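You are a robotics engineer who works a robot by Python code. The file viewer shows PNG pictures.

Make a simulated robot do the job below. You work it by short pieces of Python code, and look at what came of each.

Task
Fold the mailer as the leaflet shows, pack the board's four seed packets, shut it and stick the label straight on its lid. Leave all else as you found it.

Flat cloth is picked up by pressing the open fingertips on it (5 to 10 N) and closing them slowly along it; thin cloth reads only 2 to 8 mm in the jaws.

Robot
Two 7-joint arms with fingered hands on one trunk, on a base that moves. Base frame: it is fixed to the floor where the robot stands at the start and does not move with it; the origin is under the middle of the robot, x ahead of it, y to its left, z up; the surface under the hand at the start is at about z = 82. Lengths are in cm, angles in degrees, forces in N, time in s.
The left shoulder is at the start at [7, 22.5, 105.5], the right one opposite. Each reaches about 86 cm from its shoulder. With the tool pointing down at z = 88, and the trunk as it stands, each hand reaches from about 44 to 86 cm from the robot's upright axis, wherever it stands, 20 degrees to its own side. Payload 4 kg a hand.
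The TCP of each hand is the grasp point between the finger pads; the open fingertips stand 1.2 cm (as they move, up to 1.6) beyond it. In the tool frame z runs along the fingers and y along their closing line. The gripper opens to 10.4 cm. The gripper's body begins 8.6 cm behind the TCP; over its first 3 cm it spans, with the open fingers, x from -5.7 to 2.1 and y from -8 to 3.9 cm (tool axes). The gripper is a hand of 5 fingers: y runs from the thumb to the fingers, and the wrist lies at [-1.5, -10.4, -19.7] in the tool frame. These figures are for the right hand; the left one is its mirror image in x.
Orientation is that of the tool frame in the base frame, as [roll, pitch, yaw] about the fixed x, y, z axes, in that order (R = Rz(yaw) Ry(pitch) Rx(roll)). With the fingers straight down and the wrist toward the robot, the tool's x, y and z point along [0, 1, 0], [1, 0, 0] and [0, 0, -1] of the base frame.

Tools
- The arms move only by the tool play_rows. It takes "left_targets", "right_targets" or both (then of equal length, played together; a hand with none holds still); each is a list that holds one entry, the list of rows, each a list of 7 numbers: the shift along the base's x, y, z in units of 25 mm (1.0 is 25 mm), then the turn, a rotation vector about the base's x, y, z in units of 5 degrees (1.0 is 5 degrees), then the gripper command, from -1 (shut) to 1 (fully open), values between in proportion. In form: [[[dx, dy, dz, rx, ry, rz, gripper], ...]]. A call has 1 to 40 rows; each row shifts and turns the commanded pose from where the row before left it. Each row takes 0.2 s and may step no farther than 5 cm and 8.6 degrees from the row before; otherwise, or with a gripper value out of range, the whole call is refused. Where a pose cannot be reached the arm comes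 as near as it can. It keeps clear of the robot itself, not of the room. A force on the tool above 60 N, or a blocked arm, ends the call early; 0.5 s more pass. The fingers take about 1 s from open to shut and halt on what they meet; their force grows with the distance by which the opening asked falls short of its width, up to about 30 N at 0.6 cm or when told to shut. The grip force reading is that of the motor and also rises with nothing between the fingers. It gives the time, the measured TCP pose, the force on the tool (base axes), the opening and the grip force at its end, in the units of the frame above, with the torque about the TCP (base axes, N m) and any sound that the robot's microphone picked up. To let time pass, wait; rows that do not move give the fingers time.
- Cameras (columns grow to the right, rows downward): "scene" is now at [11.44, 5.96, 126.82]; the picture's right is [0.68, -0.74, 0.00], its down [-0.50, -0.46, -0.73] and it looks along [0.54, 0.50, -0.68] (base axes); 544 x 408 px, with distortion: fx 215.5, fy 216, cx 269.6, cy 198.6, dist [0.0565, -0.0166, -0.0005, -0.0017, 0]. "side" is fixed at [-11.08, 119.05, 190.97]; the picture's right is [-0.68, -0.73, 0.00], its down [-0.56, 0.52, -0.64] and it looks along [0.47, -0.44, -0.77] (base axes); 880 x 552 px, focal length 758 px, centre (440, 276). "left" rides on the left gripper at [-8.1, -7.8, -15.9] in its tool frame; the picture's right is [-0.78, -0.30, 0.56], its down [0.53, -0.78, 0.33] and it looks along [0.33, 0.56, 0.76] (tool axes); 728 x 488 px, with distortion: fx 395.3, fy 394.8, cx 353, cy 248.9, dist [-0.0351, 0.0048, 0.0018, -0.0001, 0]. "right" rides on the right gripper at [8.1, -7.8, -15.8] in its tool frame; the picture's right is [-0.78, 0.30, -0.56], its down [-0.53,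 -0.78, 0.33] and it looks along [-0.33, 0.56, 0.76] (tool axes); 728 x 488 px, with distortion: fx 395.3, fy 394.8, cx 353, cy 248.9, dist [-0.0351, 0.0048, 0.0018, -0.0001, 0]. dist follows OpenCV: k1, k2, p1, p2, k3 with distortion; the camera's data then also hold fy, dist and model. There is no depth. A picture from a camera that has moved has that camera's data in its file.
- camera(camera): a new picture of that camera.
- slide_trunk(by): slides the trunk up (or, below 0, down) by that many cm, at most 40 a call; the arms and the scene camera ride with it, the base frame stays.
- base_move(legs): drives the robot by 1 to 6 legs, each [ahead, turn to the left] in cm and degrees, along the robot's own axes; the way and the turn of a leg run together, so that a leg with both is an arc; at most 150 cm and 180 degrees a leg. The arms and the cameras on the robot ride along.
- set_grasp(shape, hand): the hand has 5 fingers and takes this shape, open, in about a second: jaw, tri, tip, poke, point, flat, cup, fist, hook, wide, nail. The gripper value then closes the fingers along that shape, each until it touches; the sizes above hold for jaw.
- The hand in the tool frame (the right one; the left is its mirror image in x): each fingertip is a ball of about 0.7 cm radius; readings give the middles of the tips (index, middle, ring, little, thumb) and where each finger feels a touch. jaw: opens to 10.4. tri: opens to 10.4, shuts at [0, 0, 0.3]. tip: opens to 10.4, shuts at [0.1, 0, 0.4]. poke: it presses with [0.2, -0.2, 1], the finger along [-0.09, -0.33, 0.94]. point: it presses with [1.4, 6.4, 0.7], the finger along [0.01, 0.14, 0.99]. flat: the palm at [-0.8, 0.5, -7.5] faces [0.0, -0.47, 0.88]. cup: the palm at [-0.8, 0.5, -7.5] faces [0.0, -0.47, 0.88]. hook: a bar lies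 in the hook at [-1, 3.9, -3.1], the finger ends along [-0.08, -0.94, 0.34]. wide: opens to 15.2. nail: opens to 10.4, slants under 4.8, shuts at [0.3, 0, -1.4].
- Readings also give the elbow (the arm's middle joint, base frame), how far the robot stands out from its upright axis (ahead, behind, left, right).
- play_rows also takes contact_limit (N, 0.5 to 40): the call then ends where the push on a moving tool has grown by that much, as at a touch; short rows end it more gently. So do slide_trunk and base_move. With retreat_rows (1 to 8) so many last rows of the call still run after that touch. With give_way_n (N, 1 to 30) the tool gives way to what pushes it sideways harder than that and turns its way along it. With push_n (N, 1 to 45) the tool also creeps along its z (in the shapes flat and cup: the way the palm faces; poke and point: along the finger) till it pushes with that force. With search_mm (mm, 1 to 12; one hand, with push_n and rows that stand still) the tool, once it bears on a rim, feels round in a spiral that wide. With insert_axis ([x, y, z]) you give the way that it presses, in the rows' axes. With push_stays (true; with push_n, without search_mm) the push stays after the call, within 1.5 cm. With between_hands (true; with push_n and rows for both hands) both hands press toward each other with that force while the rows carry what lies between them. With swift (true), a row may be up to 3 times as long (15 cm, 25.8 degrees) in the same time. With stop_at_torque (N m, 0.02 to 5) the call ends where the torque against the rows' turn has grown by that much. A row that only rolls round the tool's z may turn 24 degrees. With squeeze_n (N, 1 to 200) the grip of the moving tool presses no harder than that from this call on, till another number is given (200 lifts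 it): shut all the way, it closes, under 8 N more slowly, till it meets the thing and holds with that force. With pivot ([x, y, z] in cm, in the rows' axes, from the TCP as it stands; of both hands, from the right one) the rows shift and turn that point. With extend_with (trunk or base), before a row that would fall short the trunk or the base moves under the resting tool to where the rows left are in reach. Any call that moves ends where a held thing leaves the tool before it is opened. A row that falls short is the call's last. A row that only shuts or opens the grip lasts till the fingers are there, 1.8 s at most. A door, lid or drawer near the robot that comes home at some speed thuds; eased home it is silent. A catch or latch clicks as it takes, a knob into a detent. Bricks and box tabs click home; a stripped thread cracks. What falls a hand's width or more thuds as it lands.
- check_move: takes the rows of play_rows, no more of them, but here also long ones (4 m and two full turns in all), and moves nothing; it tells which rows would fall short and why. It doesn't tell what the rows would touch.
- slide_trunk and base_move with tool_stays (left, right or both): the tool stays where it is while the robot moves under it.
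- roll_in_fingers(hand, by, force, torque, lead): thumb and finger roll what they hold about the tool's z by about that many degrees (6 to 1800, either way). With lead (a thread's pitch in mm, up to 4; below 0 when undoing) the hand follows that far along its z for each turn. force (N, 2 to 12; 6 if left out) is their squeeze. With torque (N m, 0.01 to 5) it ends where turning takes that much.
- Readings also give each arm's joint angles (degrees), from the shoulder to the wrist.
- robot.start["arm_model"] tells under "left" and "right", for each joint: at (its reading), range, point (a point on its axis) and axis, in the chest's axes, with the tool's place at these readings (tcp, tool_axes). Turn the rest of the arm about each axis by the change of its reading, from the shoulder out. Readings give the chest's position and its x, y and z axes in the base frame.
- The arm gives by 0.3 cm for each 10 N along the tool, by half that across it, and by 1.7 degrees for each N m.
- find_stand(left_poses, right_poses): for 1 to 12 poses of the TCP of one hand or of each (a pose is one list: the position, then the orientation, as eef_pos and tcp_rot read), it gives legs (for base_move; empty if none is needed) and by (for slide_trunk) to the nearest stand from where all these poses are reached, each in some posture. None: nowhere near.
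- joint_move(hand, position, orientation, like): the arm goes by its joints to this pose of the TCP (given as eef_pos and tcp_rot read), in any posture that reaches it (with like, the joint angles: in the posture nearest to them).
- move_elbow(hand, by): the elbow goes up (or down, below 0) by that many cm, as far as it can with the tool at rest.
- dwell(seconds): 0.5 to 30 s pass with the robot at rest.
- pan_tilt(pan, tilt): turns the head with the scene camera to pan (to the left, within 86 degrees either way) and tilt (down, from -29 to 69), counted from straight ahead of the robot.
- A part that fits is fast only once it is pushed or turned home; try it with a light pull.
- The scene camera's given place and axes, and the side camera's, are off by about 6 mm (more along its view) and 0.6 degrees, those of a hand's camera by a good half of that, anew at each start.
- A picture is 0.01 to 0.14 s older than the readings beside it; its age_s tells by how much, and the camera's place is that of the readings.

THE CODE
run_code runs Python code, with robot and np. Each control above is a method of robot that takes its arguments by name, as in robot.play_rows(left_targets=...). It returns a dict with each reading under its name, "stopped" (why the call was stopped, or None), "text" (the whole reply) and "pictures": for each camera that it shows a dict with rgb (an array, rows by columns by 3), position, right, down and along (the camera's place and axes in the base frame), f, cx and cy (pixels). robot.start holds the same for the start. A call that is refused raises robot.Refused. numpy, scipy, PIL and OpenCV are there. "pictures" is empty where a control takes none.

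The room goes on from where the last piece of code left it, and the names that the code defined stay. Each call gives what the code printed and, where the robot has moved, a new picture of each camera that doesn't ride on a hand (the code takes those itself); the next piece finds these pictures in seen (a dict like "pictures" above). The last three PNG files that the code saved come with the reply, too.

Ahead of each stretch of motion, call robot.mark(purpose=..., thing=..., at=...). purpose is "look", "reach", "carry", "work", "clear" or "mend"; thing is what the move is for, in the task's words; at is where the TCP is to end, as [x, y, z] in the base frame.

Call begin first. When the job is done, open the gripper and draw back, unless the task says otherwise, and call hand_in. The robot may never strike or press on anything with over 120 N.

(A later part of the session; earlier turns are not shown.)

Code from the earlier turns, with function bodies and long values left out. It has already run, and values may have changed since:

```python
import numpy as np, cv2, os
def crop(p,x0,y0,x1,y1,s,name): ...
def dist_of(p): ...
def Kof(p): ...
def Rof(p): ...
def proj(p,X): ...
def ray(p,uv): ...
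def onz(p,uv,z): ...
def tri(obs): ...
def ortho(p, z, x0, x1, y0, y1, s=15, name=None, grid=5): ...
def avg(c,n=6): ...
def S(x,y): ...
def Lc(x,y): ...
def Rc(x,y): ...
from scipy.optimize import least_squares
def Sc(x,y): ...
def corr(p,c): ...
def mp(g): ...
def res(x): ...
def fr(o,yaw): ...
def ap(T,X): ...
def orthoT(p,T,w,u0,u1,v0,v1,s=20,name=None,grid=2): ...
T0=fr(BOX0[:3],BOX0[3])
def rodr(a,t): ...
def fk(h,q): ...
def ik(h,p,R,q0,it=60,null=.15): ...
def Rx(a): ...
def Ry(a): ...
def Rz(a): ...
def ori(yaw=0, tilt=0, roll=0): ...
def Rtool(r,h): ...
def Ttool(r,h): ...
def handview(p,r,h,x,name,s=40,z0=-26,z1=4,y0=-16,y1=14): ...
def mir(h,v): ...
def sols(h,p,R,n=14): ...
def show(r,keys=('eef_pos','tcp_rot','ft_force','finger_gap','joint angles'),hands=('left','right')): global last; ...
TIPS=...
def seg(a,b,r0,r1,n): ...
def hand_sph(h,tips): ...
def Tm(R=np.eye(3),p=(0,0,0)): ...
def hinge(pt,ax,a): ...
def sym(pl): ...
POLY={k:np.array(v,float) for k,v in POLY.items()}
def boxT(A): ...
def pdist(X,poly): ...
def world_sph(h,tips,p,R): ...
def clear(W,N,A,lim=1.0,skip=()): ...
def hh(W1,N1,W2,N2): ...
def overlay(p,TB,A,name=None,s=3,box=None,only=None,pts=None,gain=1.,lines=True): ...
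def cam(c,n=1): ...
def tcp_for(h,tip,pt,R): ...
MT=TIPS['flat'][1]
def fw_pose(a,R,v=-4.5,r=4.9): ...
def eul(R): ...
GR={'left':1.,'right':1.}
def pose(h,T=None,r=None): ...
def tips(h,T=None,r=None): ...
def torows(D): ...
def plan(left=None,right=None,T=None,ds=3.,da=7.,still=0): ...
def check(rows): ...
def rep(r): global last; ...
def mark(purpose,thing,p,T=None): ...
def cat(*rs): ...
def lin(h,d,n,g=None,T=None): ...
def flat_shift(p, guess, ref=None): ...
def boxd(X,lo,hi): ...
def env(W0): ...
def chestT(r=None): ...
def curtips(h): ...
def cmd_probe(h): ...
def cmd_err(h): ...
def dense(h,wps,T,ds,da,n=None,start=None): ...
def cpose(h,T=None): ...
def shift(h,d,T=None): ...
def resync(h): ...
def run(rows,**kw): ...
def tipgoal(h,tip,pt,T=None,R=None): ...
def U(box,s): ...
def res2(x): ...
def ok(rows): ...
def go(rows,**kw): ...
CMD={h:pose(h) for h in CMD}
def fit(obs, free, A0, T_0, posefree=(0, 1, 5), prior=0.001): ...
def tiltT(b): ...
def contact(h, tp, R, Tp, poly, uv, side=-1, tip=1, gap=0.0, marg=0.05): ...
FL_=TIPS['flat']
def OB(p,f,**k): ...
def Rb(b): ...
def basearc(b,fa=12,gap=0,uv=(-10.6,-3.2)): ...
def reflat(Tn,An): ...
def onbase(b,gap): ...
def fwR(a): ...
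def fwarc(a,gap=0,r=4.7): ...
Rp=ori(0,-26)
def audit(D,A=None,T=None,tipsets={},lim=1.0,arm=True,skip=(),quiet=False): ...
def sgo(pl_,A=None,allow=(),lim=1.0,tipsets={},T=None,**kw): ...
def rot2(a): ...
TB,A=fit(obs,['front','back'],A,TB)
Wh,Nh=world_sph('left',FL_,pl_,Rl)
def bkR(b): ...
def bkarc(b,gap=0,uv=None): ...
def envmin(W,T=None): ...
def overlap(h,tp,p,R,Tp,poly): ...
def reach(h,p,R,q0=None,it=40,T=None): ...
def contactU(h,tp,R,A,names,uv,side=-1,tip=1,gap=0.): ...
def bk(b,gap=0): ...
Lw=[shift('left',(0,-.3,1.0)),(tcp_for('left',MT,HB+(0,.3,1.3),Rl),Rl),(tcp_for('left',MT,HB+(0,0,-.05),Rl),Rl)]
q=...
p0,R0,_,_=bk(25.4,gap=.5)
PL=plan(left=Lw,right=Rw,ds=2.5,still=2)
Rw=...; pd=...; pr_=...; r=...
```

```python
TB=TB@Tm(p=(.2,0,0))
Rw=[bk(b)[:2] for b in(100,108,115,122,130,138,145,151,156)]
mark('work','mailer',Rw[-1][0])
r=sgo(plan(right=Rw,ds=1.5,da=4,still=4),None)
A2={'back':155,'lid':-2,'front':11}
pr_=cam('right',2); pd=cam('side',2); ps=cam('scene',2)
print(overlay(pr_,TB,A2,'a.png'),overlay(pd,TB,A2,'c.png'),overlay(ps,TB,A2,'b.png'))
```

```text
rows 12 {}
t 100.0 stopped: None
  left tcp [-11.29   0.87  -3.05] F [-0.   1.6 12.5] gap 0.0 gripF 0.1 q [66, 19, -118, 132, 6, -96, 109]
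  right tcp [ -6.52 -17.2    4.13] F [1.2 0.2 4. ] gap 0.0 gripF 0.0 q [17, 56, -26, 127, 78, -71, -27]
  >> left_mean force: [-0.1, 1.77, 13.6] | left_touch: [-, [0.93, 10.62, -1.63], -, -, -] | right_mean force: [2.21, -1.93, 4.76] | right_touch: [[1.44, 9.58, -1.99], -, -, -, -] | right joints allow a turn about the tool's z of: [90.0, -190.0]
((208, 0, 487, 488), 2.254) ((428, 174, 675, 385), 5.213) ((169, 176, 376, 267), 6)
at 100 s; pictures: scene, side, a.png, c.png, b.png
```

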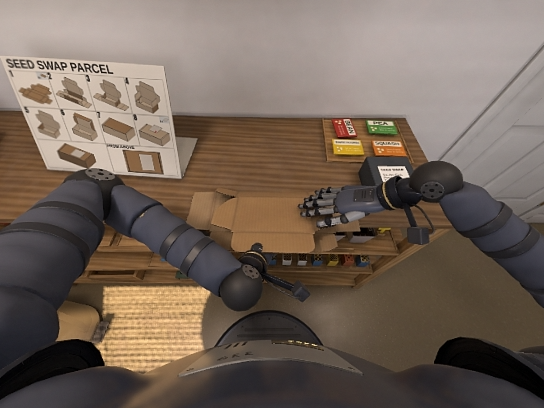

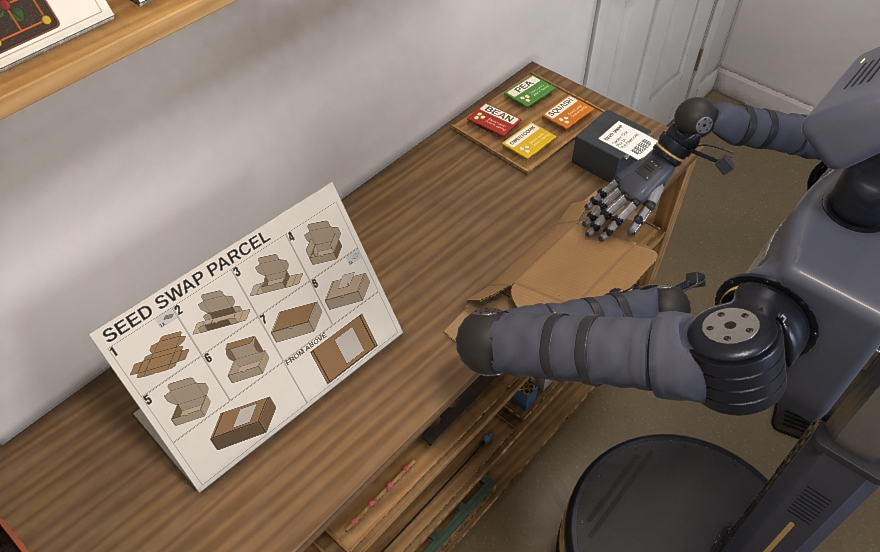

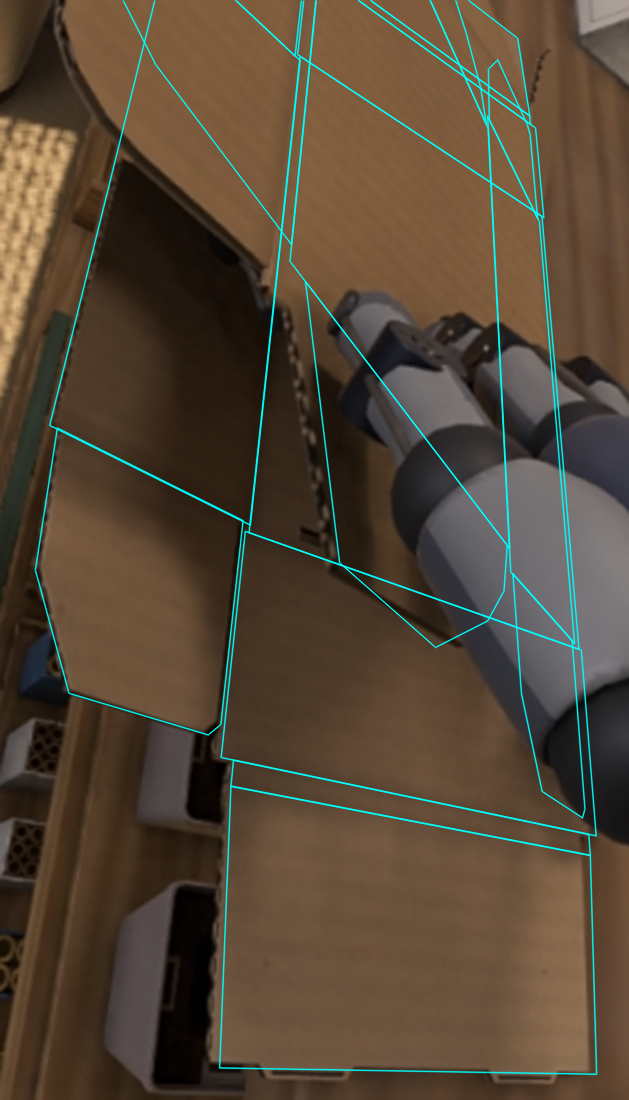

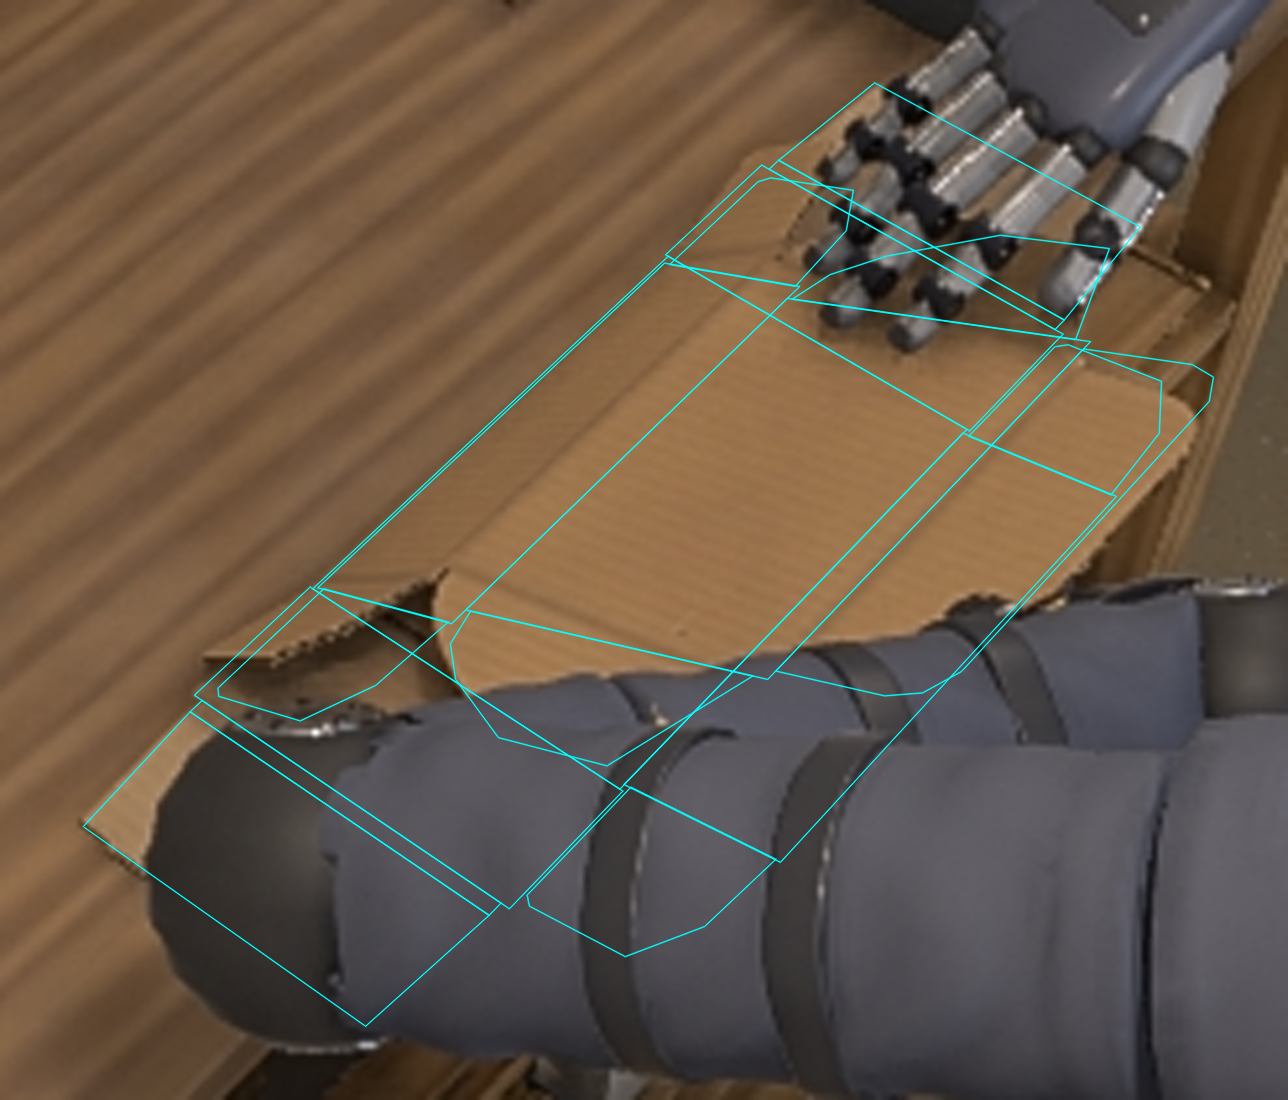

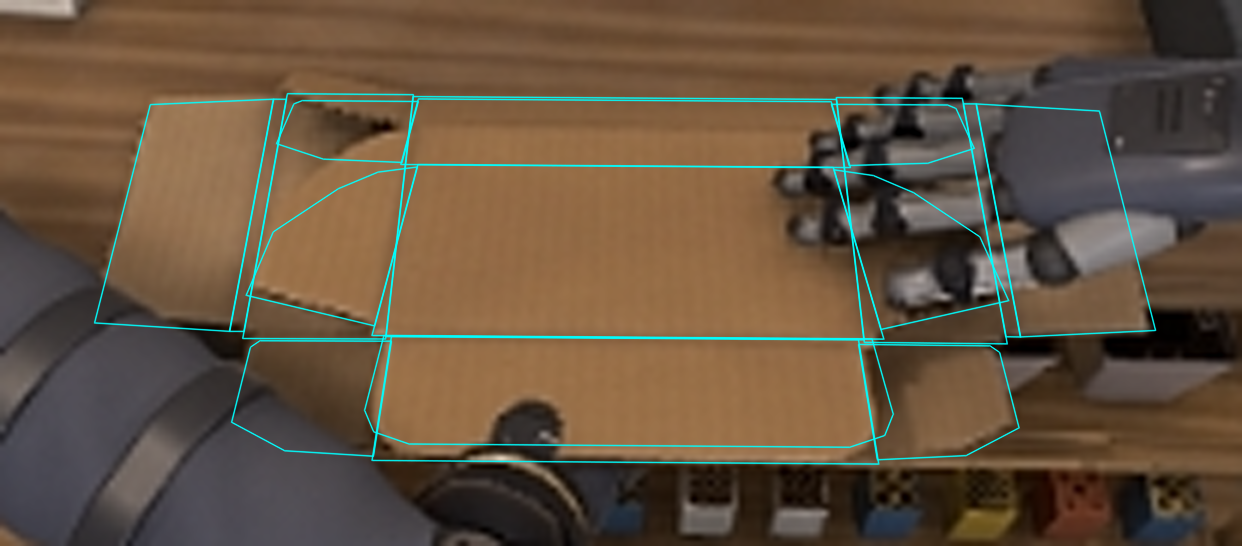

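```python
fs=U((169,176),6); fd=U((428,174),5.213); fr_=U((208,0),2.254)
obs=OB(pd,fd,bwL=(447,569),earBL=(275,664),lidR=(1075,367),bwR=(778,250))+OB(ps,fs,bwL=(394,124),dustL=(252,290),innerLF=(95,318))+OB(pr_,fr_,dustR=(329,570),lidR=(262,283),innerRF=(214,1063),innerRB=(590,1071),earFR=(72,688),fwR=(55,425))
Tn,An=fit(obs,['back','lid','tuck'],{'back':130,'lid':35,'front':11},TB)
print(overlay(pd,Tn,An,'a.png'))
Rw=[bk(b)[:2] for b in(151,145,138,130,122,115,108,100,92,85,78)]
mark('work','mailer',Rw[-1][0])
r=sgo(plan(right=Rw,ds=2,da=5,still=2),None)
A2={'back':75,'lid':15,'front':11}
pr_=cam('right',2); pd=cam('side',2); ps=cam('scene',2)
print(overlay(pd,TB,A2,'c.png'),overlay(ps,TB,A2,'b.png'))
```

```text
pose [ 0.14 -0.06  0.    0.    0.   -0.75] {'back': 141.5, 'lid': 22.3, 'tuck': 0.0} res [3.3 4.3 1.5 1.3 1.4 0.3 0.9 1.2 2.6 1.8 1.2 1.4 1.8]
((427, 174, 674, 383), 5.263)
rows 12 {}
t 103.8 stopped: None
  left tcp [-11.27   0.86  -3.02] F [-0.3  1.9 14.4] gap 0.0 gripF 0.0 q [66, 19, -118, 132, 6, -96, 109]
  right tcp [ 10.19 -18.7   14.75] F [0.  0.1 0.1] gap 0.0 gripF 0.2 q [57, 35, -33, 75, 98, -99, -51]
  >> left_mean force: [0.17, 1.65, 13.74] | left_touch: [-, [1.07, 10.59, -1.51], -, -, -] | right_mean force: [0.42, -0.15, 0.1] | right joints allow a turn about the tool's z of: [240.0, -60.0]
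((428, 112, 665, 385), 4.029) ((169, 101, 376, 267), 6)
at 104 s; pictures: scene, side, a.png, c.png, b.png
```

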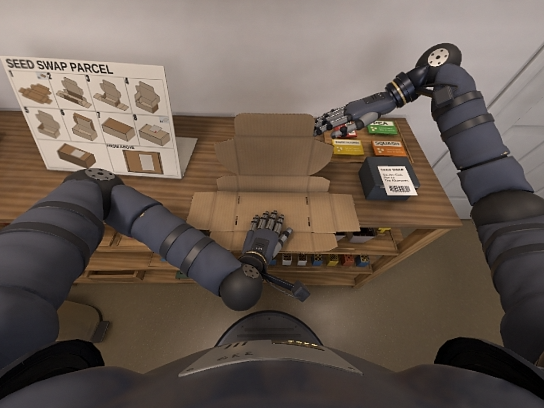

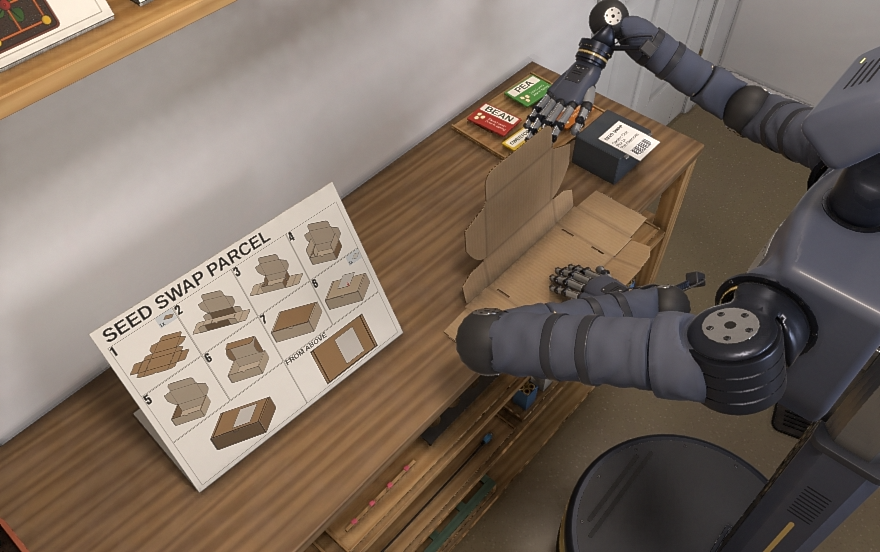

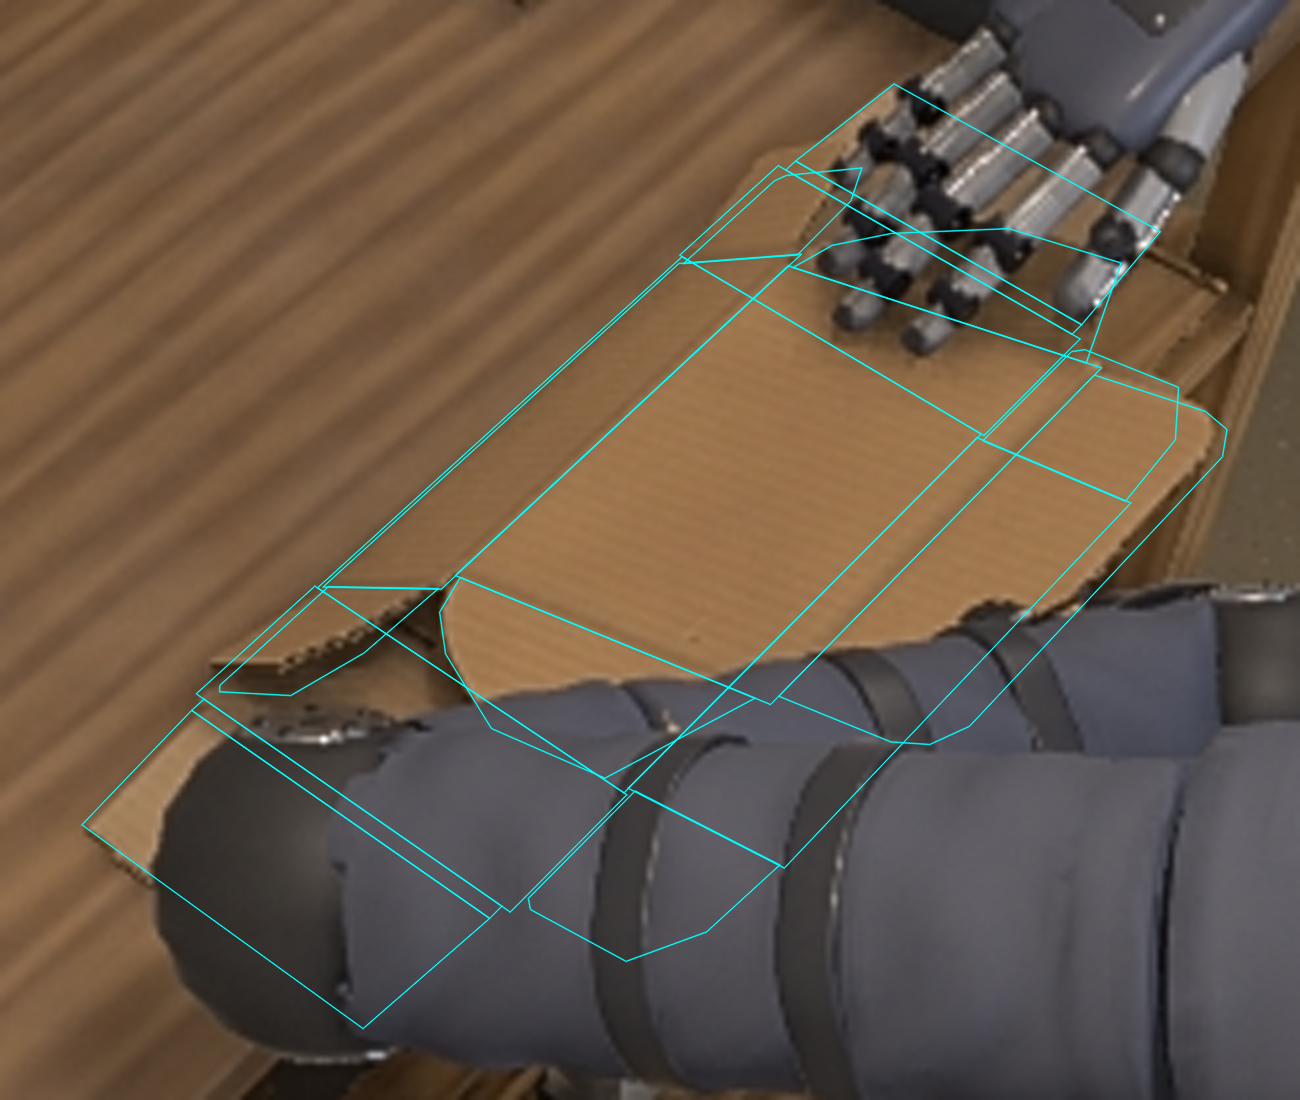

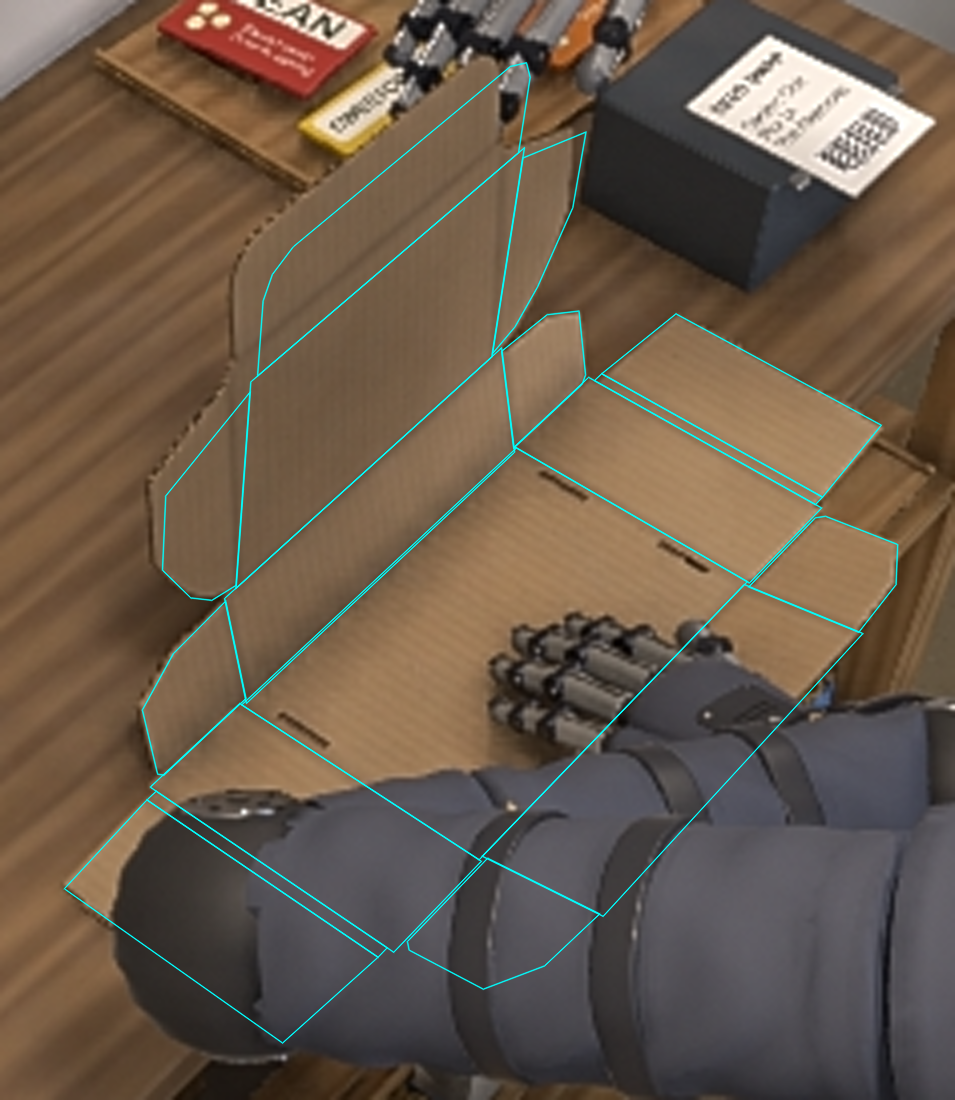

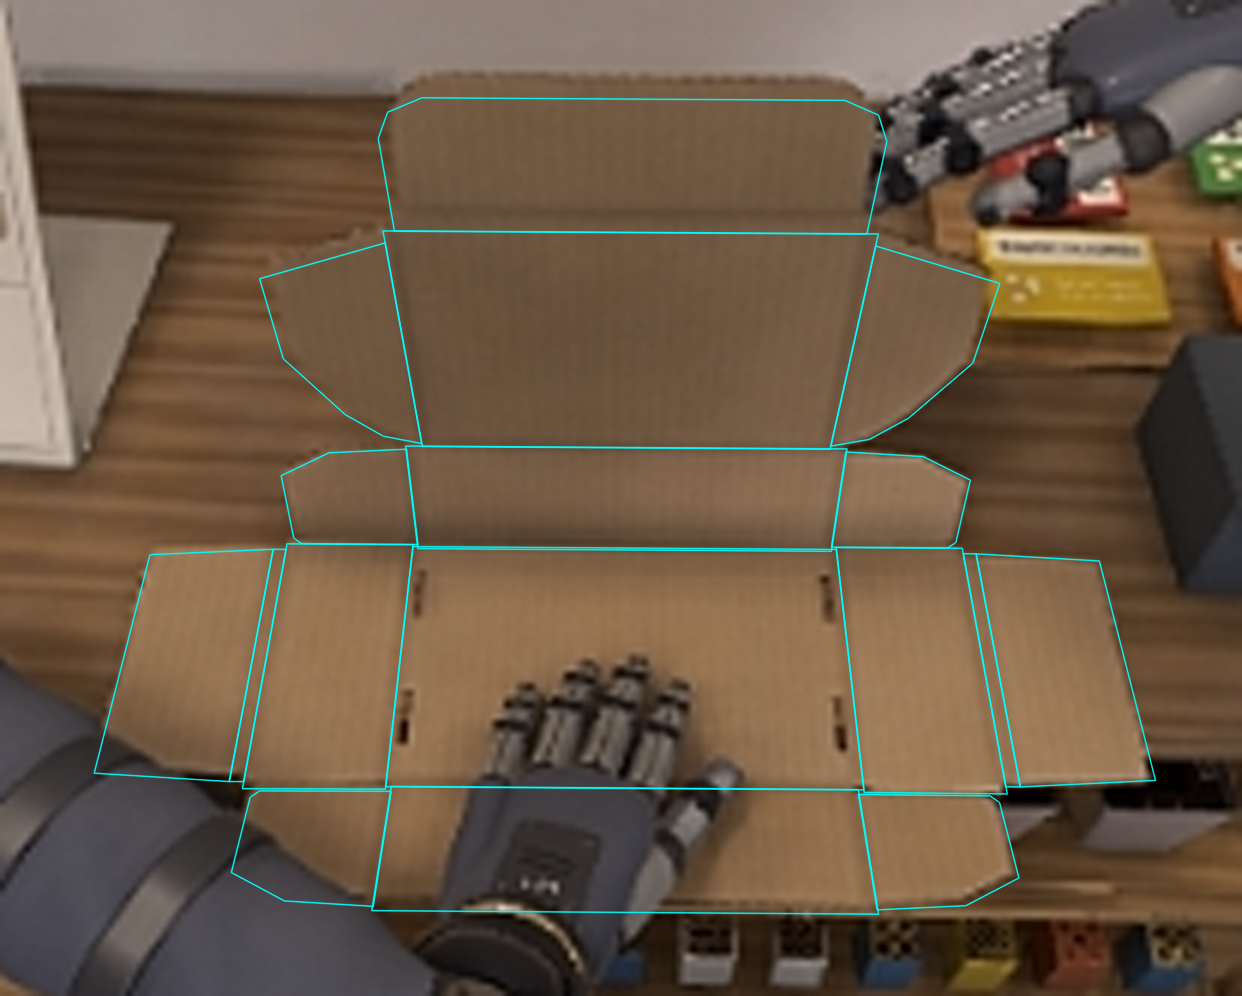

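```python
fs=U((169,101),6); fd=U((428,112),4.029)
obs=OB(pd,fd,slotRB=(563,485),slotRF=(683,556),slotLB=(303,729),earBL=(139,709),earBR=(579,311),dustR=(577,128),dustL=(148,482),innerRF=(880,427),innerRB=(676,315),lidR=(505,142),earFR=(895,546))+OB(ps,fs,slotLB=(418,593),slotLF=(405,716),slotRB=(826,597),slotRF=(840,723),dustL=(262,266),dustR=(992,270),earBL=(281,473),earBR=(968,480))
TB,A=fit(obs,['back','lid','front'],A2,TB); print((np.linalg.inv(T0)@TB).round(2))
def jaw(g): t=(g+1)/2; return TIPS['jawshut']*(1-t)+TIPS['jaw']*t
_hs={}
def hs(h,tp):
    k=(h,np.round(tp,2).tobytes())
    if k not in _hs: _hs[k]=hand_sph(h,tp)
    return _hs[k]
def solve(h,tp,A_,panel,uv,o0,oprev=None,tip=(0,1,2),side=-1,other=None,marg=.35,wo=(.02,.02,.02),ws=.03,wuv=.6,free=(),gap=0.,T=None,extra=None,tm=.3):
    T=TB if T is None else T; B=boxT(A_); Bi={k:np.linalg.inv(v) for k,v in B.items() if k not in free}; S_,N=hs(h,tp); tpm=mir(h,tp); T0T=np.linalg.inv(T0)@T
    sh=ap(np.linalg.inv(T)@chestT(),(7,22.5 if h=='left' else -22.5,0)); wr=mir(h,[-1.5,-10.4,-19.7])
    dig=np.zeros(len(S_),bool)
    for i in tip: dig[i*14+9:i*14+14]=True
    f0=0 if side>0 else .16; tgt=np.array([uv[0],uv[1],side*(f0+.65+gap)]); o0=np.array(o0,float); op=o0 if oprev is None else np.array(oprev,float)
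    def f(x):
        R=ori(*x[3:]); p=x[:3]; W=S_[:,:3]@R.T+p; r=[]
        X=ap(Bi[panel],tpm[list(tip)]@R.T+p); i=(X[:,2]*side).argmin(); wgt=np.exp(-(X[:,2]*side-X[i,2]*side)/.25); wgt/=wgt.sum()
        r+=[*((wgt@X[:,:2]-tgt[:2])*wuv),(X[i,2]-tgt[2])*4]
        for k,Ti in Bi.items():
            d=pdist(ap(Ti,W),POLY[k])-S_[:,3]; m=np.where(dig&(k==panel),-.1,marg)
            r.append(3*np.sqrt((np.maximum(m-d,0)**2).sum()))
        for k,v in env(np.c_[ap(T0T,W),S_[:,3]]).items(): r.append(3*np.sqrt((np.maximum((tm if k=='table' else 1.5)-v,0)**2).sum()))
        if other is not None:
            Dm=np.linalg.norm(W[:,None]-other[None,:,:3],axis=-1)-S_[:,3:4]-other[None,:,3]; r.append(2*np.sqrt((np.maximum(2.2-Dm.min(1),0)**2).sum()))
        w=R@wr+p-sh; L=np.linalg.norm(w); r+=[max(L-60,0),max(23.5-L,0)]
        r+=list((x[3:]-o0)*wo)+list((x[3:]-op)*ws)
        if extra: r+=list(extra(p,R))
        return np.array(r)
    R=ori(*op); p=ap(B[panel],tgt+(0,0,side*.6))-R@tpm[list(tip)].mean(0)
    s_=least_squares(f,np.r_[p,op],x_scale=[1,1,1,10,10,10],max_nfev=40,ftol=1e-4)
    x=s_.x; R=ori(*x[3:]); return x[:3],R,x[3:],s_.cost
def report(h,tp,p,R,A_,other=None,q0=None,lim=.3,T=None):
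    W,N=world_sph(h,tp,p,R); q,e,mg=reach(h,p,R,q0,T=T)
    print('   tcp',p.round(1),{k:v for k,v in clear(W,N,A_,lim).items()},{k:round(v,1) for k,v in envmin(W,T).items() if v<1.5},'hh',None if other is None else hh(W,N,*other)[0],q.round().astype(int).tolist(),'E%.1f'%e if e>.1 else '')
    return q
JS=TIPS['jawshut']
# right hand as holder, jaw shut, sideways
for o in((90,0,0),(80,0,0),(70,0,-5),(60,0,0)):
    R=ori(*o); p=np.array([1.0,-1.,1.0]); print(o,ap(Tm(R,p),JS).round(1).tolist()); report('right',JS,p,R,{**A,'front':135},lim=1.5)
```

```text
pose [ 0.13  0.03  0.    0.    0.   -0.53] {'back': 75.6, 'lid': 9.9, 'front': 11.3} res [0.4 0.6 0.4 0.7 0.6 1.4 1.1 0.2 0.2 0.7 0.6 0.4 0.5 0.6 0.4 0.8 0.9 0.6
 0.4]
[[  1.     0.     0.   -10.38]
 [ -0.     1.     0.    -0.27]
 [  0.     0.     1.     0.  ]
 [  0.     0.     0.     1.  ]]
(90, 0, 0) [[0.4, -0.3, 0.6], [2.1, -0.3, 0.6], [3.7, -0.2, 1.0], [5.2, -0.0, 2.2], [1.0, -1.8, 0.7]]
   tcp [ 1. -1.  1.] {'base': (-0.1, 'index'), 'front': (1.39, 'index'), 'back': (1.22, 'little'), 'lid': (1.35, 'palm')} {'table': 0.1} hh None [47, 29, -58, 101, 74, -71, -33] 
(80, 0, 0) [[0.5, -0.2, 0.6], [2.2, -0.5, 0.6], [3.8, -0.7, 1.0], [5.3, -0.7, 2.2], [0.9, -1.8, 0.7]]
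   tcp [ 1. -1.  1.] {'base': (-0.1, 'index'), 'front': (1.22, 'thumb'), 'back': (1.01, 'little'), 'lid': (1.07, 'palm')} {'table': 0.1} hh None [45, 31, -58, 105, 67, -69, -21] 
(70, 0, -5) [[0.7, -0.1, 0.5], [2.3, -0.7, 0.7], [3.8, -1.2, 1.2], [5.2, -1.5, 2.6], [0.8, -1.8, 0.7]]
   tcp [ 1. -1.  1.] {'base': (-0.15, 'index'), 'front': (0.42, 'thumb'), 'back': (1.19, 'little'), 'lid': (1.48, 'little')} {'table': 0.0} hh None [42, 31, -58, 112, 52, -68, -6] 
(60, 0, 0) [[0.8, -0.1, 0.6], [2.3, -0.9, 0.6], [3.7, -1.7, 1.0], [5.1, -2.2, 2.2], [0.6, -1.7, 0.7]]
   tcp [ 1. -1.  1.] {'base': (-0.1, 'index'), 'front': (0.27, 'thumb'), 'back': (0.81, 'little'), 'lid': (0.95, 'little')} {'table': 0.1} hh None [42, 31, -58, 112, 50, -69, 5]
at 104 s; pictures: none, as the robot has not moved
```

```python
RH=ori(86,0,0); PH=np.array([.8,-1.,1.0]); WH=world_sph('right',JS,PH,RH)
def series(h,tp,states,other,o_start,tip=(0,1,2),**kw):
    o=o_start; out=[]; q=None
    for A_,panel,uv,o0 in states:
        p,R,o,c=solve(h,tp,A_,panel,uv,o0,o,tip=tip,other=None if other is None else other[0],**kw); out.append((p,R))
        print({k:round(v) for k,v in A_.items() if k==panel},'ori',o.round(),'cost %.2f'%c,end=''); q=report(h,tp,p,R,A_,other,q)
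    return out
st=[({**A,'front':a},'front',(-11.0,.5),(-20,t,0)) for a,t in((11,26),(40,26),(70,22),(100,12),(120,2),(135,-6))]
FW=series('left',FL_,st,WH,(-20,26,0),free=('front',) if False else ())
A3={**A,'front':74}
st=[({**A3,'earFL':a},'earFL',(-9.2,15.2),(y,-15,0)) for a,y in((0,-20),(30,-30),(60,-45),(90,-60),(115,-75),(135,-85))]
E1=series('left',FL_,st,WH,(-20,-15,0))
A4={**A3,'earFL':75}
st=[({**A4,'earBL':a},'earBL',(9.2,15.2),(y,-18,0)) for a,y in((0,-100),(30,-100),(60,-95),(90,-90),(115,-90),(135,-90))]
E2=series('left',FL_,st,WH,(-100,-18,0))
```

```text
{'front': 11} ori [-19.  34.  -1.] cost 0.05   tcp [-18.7   1.1  -7.4] {'front': (-0.12, 'middle')} {} hh 9.9 [10, 34, -98, 123, -66, -76, 89] 
{'front': 40} ori [-20.  32.  -1.] cost 0.01   tcp [-18.4   1.2  -5. ] {'front': (-0.05, 'middle')} {} hh 9.3 [-7, 34, -79, 129, -64, -64, 75] 
{'front': 70} ori [-20.  29.  -0.] cost 0.01   tcp [-17.1   1.4  -3. ] {'front': (-0.05, 'middle')} {} hh 7.6 [-11, 32, -70, 134, -55, -61, 63] 
{'front': 100} ori [-20.  23.  -0.] cost 0.04   tcp [-15.4   1.6  -1.6] {'front': (-0.05, 'middle')} {} hh 5.3 [-11, 28, -64, 137, -42, -65, 50] 
{'front': 120} ori [-20.  17.  -0.] cost 0.06   tcp [-14.5   2.   -0.9] {'front': (-0.05, 'middle')} {} hh 3.8 [-9, 24, -59, 140, -30, -73, 41] 
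{'front': 135} ori [-20.  10.  -0.] cost 0.07   tcp [-14.    2.4  -0.2] {'front': (-0.05, 'middle')} {} hh 2.8 [-5, 19, -55, 141, -20, -83, 34] 
{'earFL': 0} ori [-12. -28.   8.] cost 0.21   tcp [-18.4  14.3   4.6] {'earFL': (-0.11, 'ring')} {} hh 12.2 [80, 40, -101, 143, 63, -95, 92] E1.4
{'earFL': 30} ori [-17. -26.   4.] cost 0.08   tcp [-15.8  17.1   5.6] {'earFL': (-0.05, 'middle')} {} hh 11.8 [77, 53, -94, 143, 62, -89, 74] E1.3
{'earFL': 60} ori [-26. -23.   3.] cost 0.12   tcp [-12.2  18.3   5.2] {'earFL': (-0.05, 'index')} {} hh 10.3 [72, 57, -88, 140, 60, -83, 56] 
{'earFL': 90} ori [-36. -20.   2.] cost 0.17   tcp [-9.8 17.7  5.1] {'earFL': (-0.05, 'index')} {} hh 8.0 [68, 57, -83, 136, 61, -79, 41] 
{'earFL': 115} ori [-48. -19.   1.] cost 0.21   tcp [-8.5 16.9  4.7] {'earFL': (-0.05, 'index')} {} hh 6.1 [65, 56, -80, 133, 64, -76, 26] 
{'earFL': 135} ori [-60. -18.   1.] cost 0.19   tcp [-7.5 16.4  4.3] {'earFL': (-0.05, 'index')} {} hh 4.4 [63, 55, -77, 129, 68, -73, 12] 
{'earBL': 0} ori [-104.  -17.   -8.] cost 0.07   tcp [11.5 24.2  3.2] {'earBL': (-0.12, 'index')} {'table': 1.1} hh 11.6 [97, 30, -125, 65, -47, 70, 96] 
{'earBL': 30} ori [-102.  -18.   -6.] cost 0.01   tcp [ 8.8 24.   3.6] {'earBL': (-0.05, 'index')} {} hh 10.3 [89, 40, -105, 77, -66, 73, 108] 
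{'earBL': 60} ori [-100.  -18.   -4.] cost 0.01   tcp [ 5.1 23.9  4.7] {'earBL': (-0.05, 'middle')} {} hh 9.2 [84, 48, -96, 90, -75, 73, 118] 
{'earBL': 90} ori [-97. -18.  -3.] cost 0.02   tcp [ 2.7 21.9  4.9] {'earBL': (-0.05, 'middle')} {} hh 7.0 [81, 50, -92, 99, -80, 72, 128] 
{'earBL': 115} ori [-95. -18.  -2.] cost 0.01   tcp [ 0.8 19.5  4.5] {'earBL': (-0.05, 'ring')} {} hh 4.9 [78, 50, -89, 104, -85, 71, 136] 
{'earBL': 135} ori [-98.  -7.  14.] cost 0.34   tcp [ 2.5 18.4  1.2] {'earBL': (-0.0, 'ring')} {'table': 1.3} hh 3.9 [64, 56, -80, 109, -91, 54, 123]
at 104 s; pictures: none, as the robot has not moved
```

```python
mark('clear','mailer',shift('right',(0,0,10))[0])
r=robot.slide_trunk(by=10); rep(r)
r=robot.set_grasp(shape='jaw',hand='right'); rep(r); GR['right']=1.
for h in CMD: CMD[h]=(CMD[h][0]+(0,0,10),CMD[h][1]); print(cmd_err(h)); resync(h)
print(r['chest position'],tips('right',TB).round(1),tips('left',TB).round(1)[1])
ps=cam('scene',2); pd=cam('side',2); pl=cam('left',2)
print(overlay(pd,TB,A,'c.png'),overlay(pl,TB,A,'b.png'))
```

```text
t 105.6 stopped: None
  left tcp [-11.56   0.85   6.29] F [ 0.4 -0.4 -0.3] gap 0.0 gripF 0.0 q [67, 19, -117, 131, 9, -94, 108]
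  right tcp [ 10.4  -18.66  24.62] F [-0.3  0.  -0.2] gap 0.0 gripF 0.0 q [57, 35, -33, 75, 98, -99, -50]
t 106.5 stopped: None
  left tcp [-11.58   0.87   6.32] F [ 0.3 -0.1  1.1] gap 0.0 gripF 0.0 q [67, 19, -117, 131, 9, -94, 108]
  right tcp [ 10.34 -18.66  24.7 ] F [ 0.3 -0.6  0.6] gap 9.93 gripF 0.0 q [57, 35, -33, 75, 98, -99, -50]
[ 0.   -0.   -0.01]
[-0.02 -0.1  -0.  ]
[-2.42, 36.58, 126.41] [[ 10.1 -12.7  25.4]
 [ 11.8 -12.8  25. ]
 [ 13.6 -12.4  25.4]
 [ 15.6 -13.2  26.8]
 [  9.  -23.7  23.7]] [-1.3 -0.5  9.4]
((427, 108, 665, 384), 3.986) ((0, 0, 680, 488), 1.912)
at 106 s; pictures: scene, side, c.png, b.png
```

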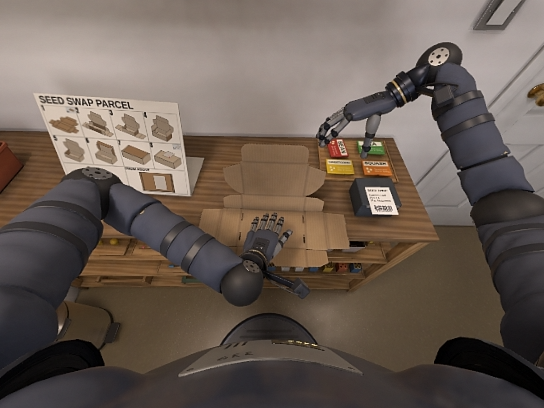

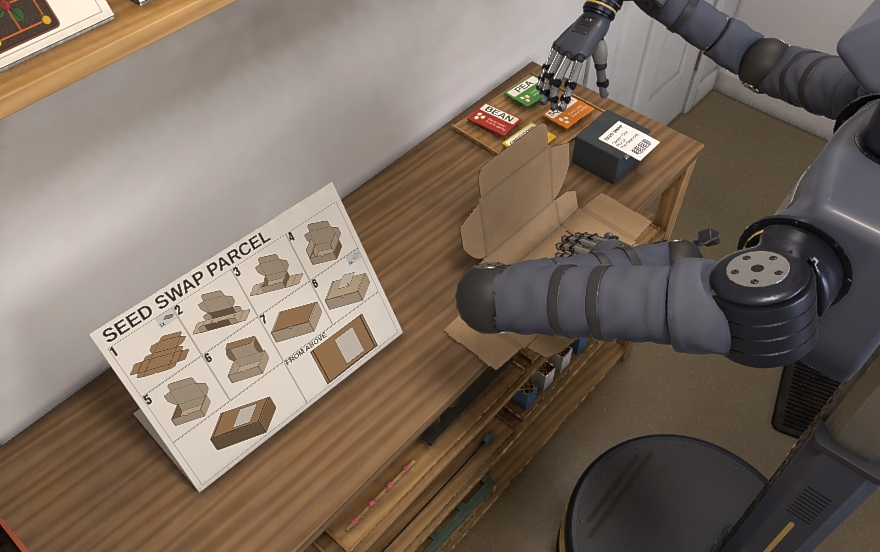

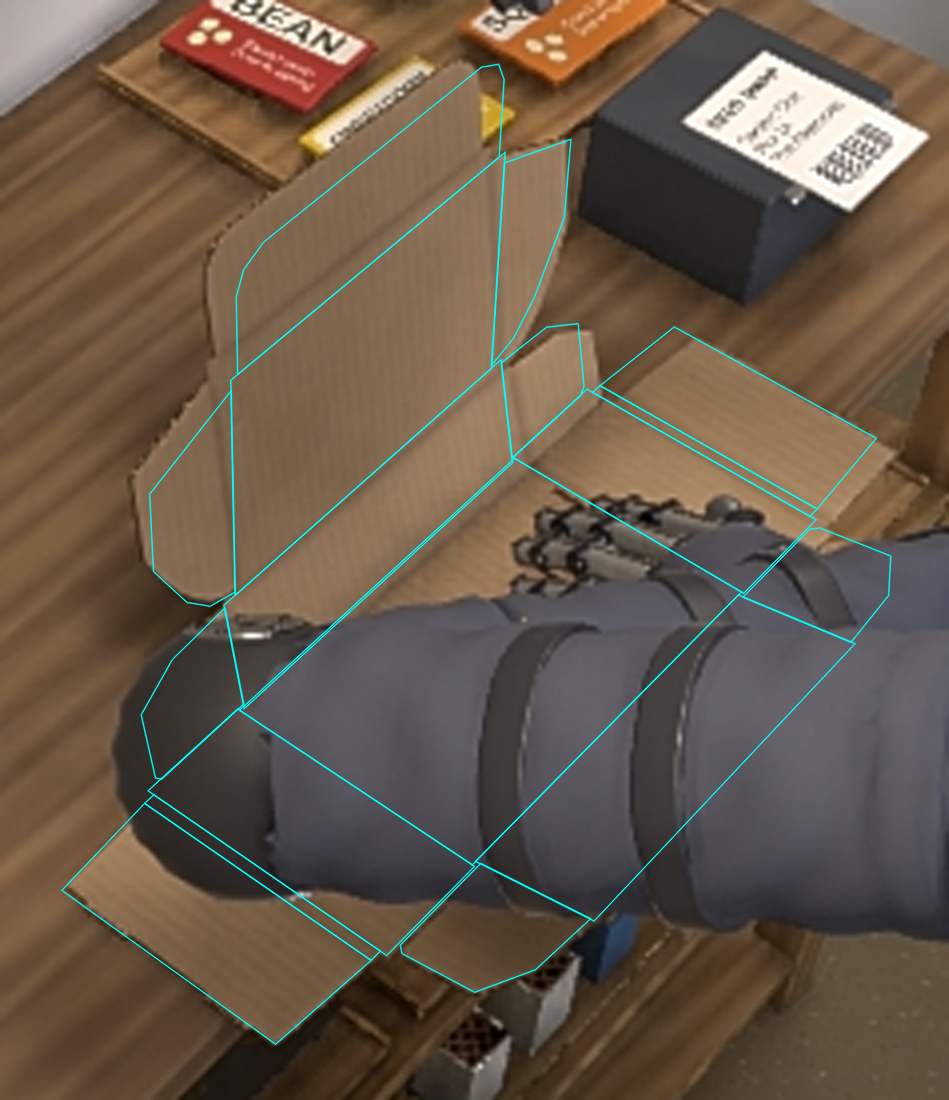

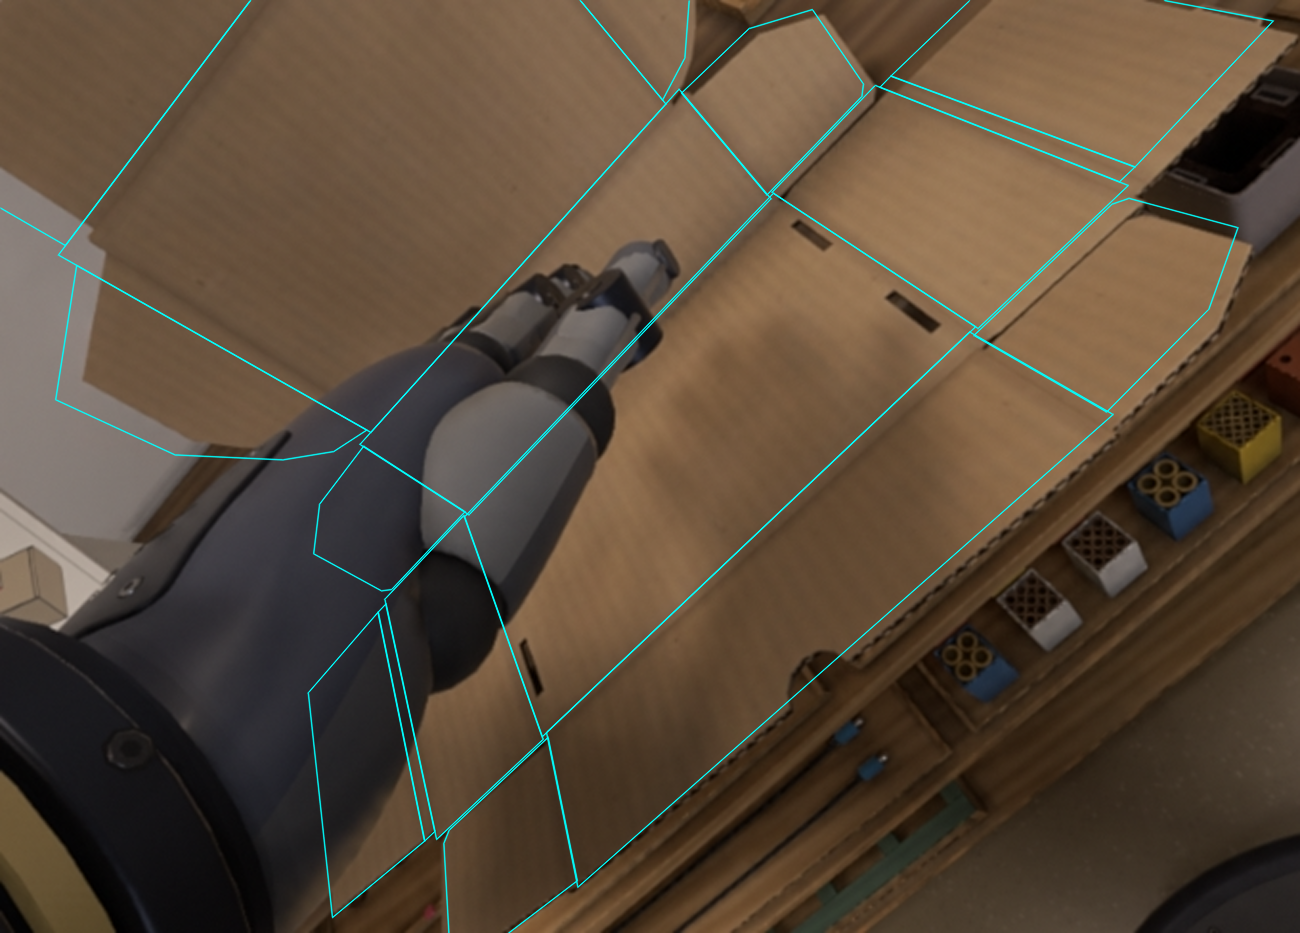

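```python
fl=U((0,0),1.912); fd=U((427,108),3.986)
obs=OB(pl,fl,slotRB=(811,235),slotRF=(913,311),slotLF=(531,668),cRF=(984,349),earFR=(1251,244),innerRF=(1297,36),lidL=(89,238),dustL=(82,381),earBR=(820,14),notchR=(857,668))+OB(pd,fd,dustL=(132,480),innerRF=(894,453),innerRB=(693,341),earBR=(591,331),innerLF=(277,1041),innerLB=(63,888))
TB,A=fit(obs,['back','lid','front'],A,TB); print((np.linalg.inv(T0)@TB).round(2))
def fwl(a,gap=0):
    R=ori(-20,np.interp(a,[10,40,70,100,120,140],[28,28,24,15,6,-3])); r_=np.interp(a,[10,70,140],[4.0,4.3,4.6])
    return (contactU('left',FL_,R,{'front':a},['front'],(-6.68-r_,.8),gap=gap)[0],R)
p0,R0=fwl(11,.6)
Lw=[(tcp_for('left',MT,(-10,0,6.5),ori(-18,22)),ori(-18,22)),(tcp_for('left',MT,(-15,.8,2.5),R0),R0),(tcp_for('left',MT,(-14.8,.8,-.8),R0),R0),(p0,R0)]
Rw=[(np.array([2,-17,22.]),ori(86,3,5),0.),(np.array([.6,-7,13.]),RH,-1.),(PH+(0,0,2),RH,-1.),(PH+(0,0,.6),RH,-1.)]
mark('reach','mailer',PH)
r=sgo(plan(left=Lw,right=Rw,ds=3),A,tipsets={'right':jaw})
print(tips('right',TB).round(2),last['right_fingertips'])
```

```text
pose [-0.57  0.02  0.    0.    0.   -1.21] {'back': 69.9, 'lid': 7.7, 'front': 11.6} res [0.2 0.3 0.8 0.6 2.2 1.1 1.9 0.4 1.2 1.3 2.4 0.8 1.1 1.1 0.8 1. ]
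[[  1.     0.02   0.   -10.95]
 [ -0.02   1.     0.    -0.26]
 [  0.     0.     1.     0.  ]
 [  0.     0.     0.     1.  ]]
rows 13 {'left front': (0.35, 'ring', 13), 'right table': (0.66, 'index', 13), 'right base': (0.5, 'index', 13)}
t 110.3 stopped: None
  left tcp [-19.23   2.82  -7.65] F [ 0.9 -0.3  0.1] gap 0.0 gripF 0.1 q [28, 29, -122, 107, -55, -83, 110]
  right tcp [ 0.79 -0.95  1.56] F [ 0.4  0.1 -0.4] gap 0.0 gripF 29.6 q [32, 24, -51, 95, 61, -67, -38]
  >> left joints allow a turn about the tool's z of: [230.0, -150.0] | right joints allow a turn about the tool's z of: [110.0, -160.0]
[[ 0.2  -1.02  1.32]
 [ 1.94 -0.5   1.06]
 [ 3.65 -0.85  1.47]
 [ 5.19 -0.65  2.74]
 [ 1.07 -1.08  1.41]] [[0.58, -0.11, 0.24], [-1.11, 0.53, 0.49], [-2.84, 0.31, 0.07], [-4.36, 0.62, -1.21], [-0.29, -0.11, 0.15]]
at 112 s; pictures: scene, side
```

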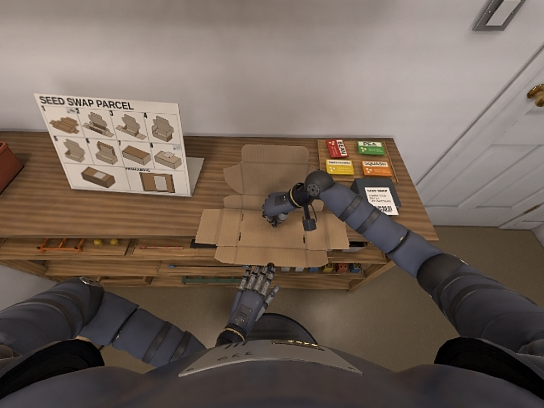

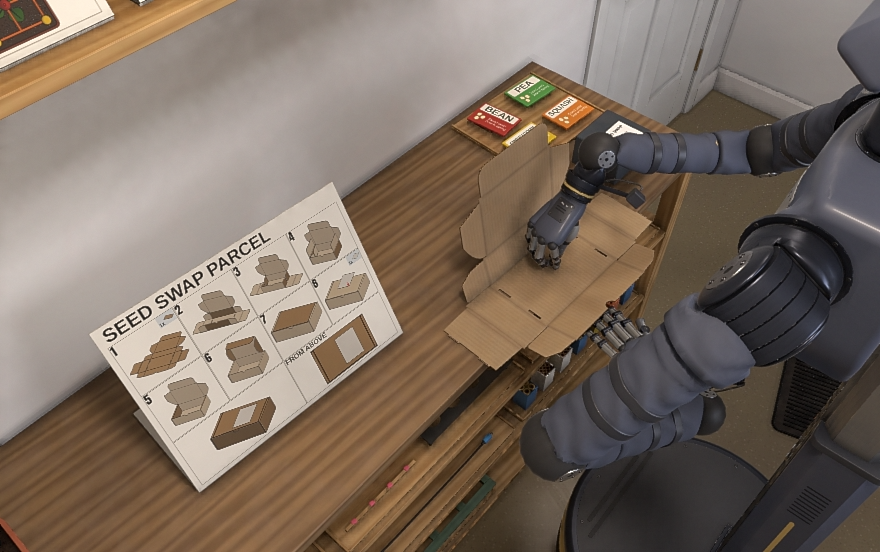

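```python
JS2=np.array(last['right_fingertips'])
RH=ori(86,0,-6); 
w=[(np.array([.5,-1,1.05]),RH),(np.array([.5,-1,.3]),RH)]
mark('work','mailer',w[-1][0])
r=go(plan(right=w,ds=.3,still=2)[0])
print(tips('right',TB).round(2))
ps=cam('scene',2); pd=cam('side',2)
print(overlay(pd,TB,A,'c.png'))
```

```text
t 114.6 stopped: None
  left tcp [-19.29   2.82  -7.65] F [0.2 0.3 0. ] gap 0.0 gripF 0.0 q [28, 29, -122, 107, -55, -83, 110]
  right tcp [ 0.79 -0.68  1.3 ] F [ 0.8 -0.7 14.5] gap 0.0 gripF 29.7 q [29, 26, -52, 100, 55, -63, -37]
  >> left_mean force: [0.09, -0.3, 0.25] | right_mean force: [-0.35, -0.88, 15.73] | right_touch: [-, [-0.62, 0.26, 0.82], -, -, -] | right joints allow a turn about the tool's z of: [100.0, -170.0]
[[ 0.27 -0.81  0.95]
 [ 1.93 -0.29  1.04]
 [ 3.64 -0.59  1.55]
 [ 5.02 -0.39  3.  ]
 [ 1.26 -0.8   1.13]]
((427, 104, 668, 385), 3.915)
at 115 s; pictures: scene, side, c.png
```

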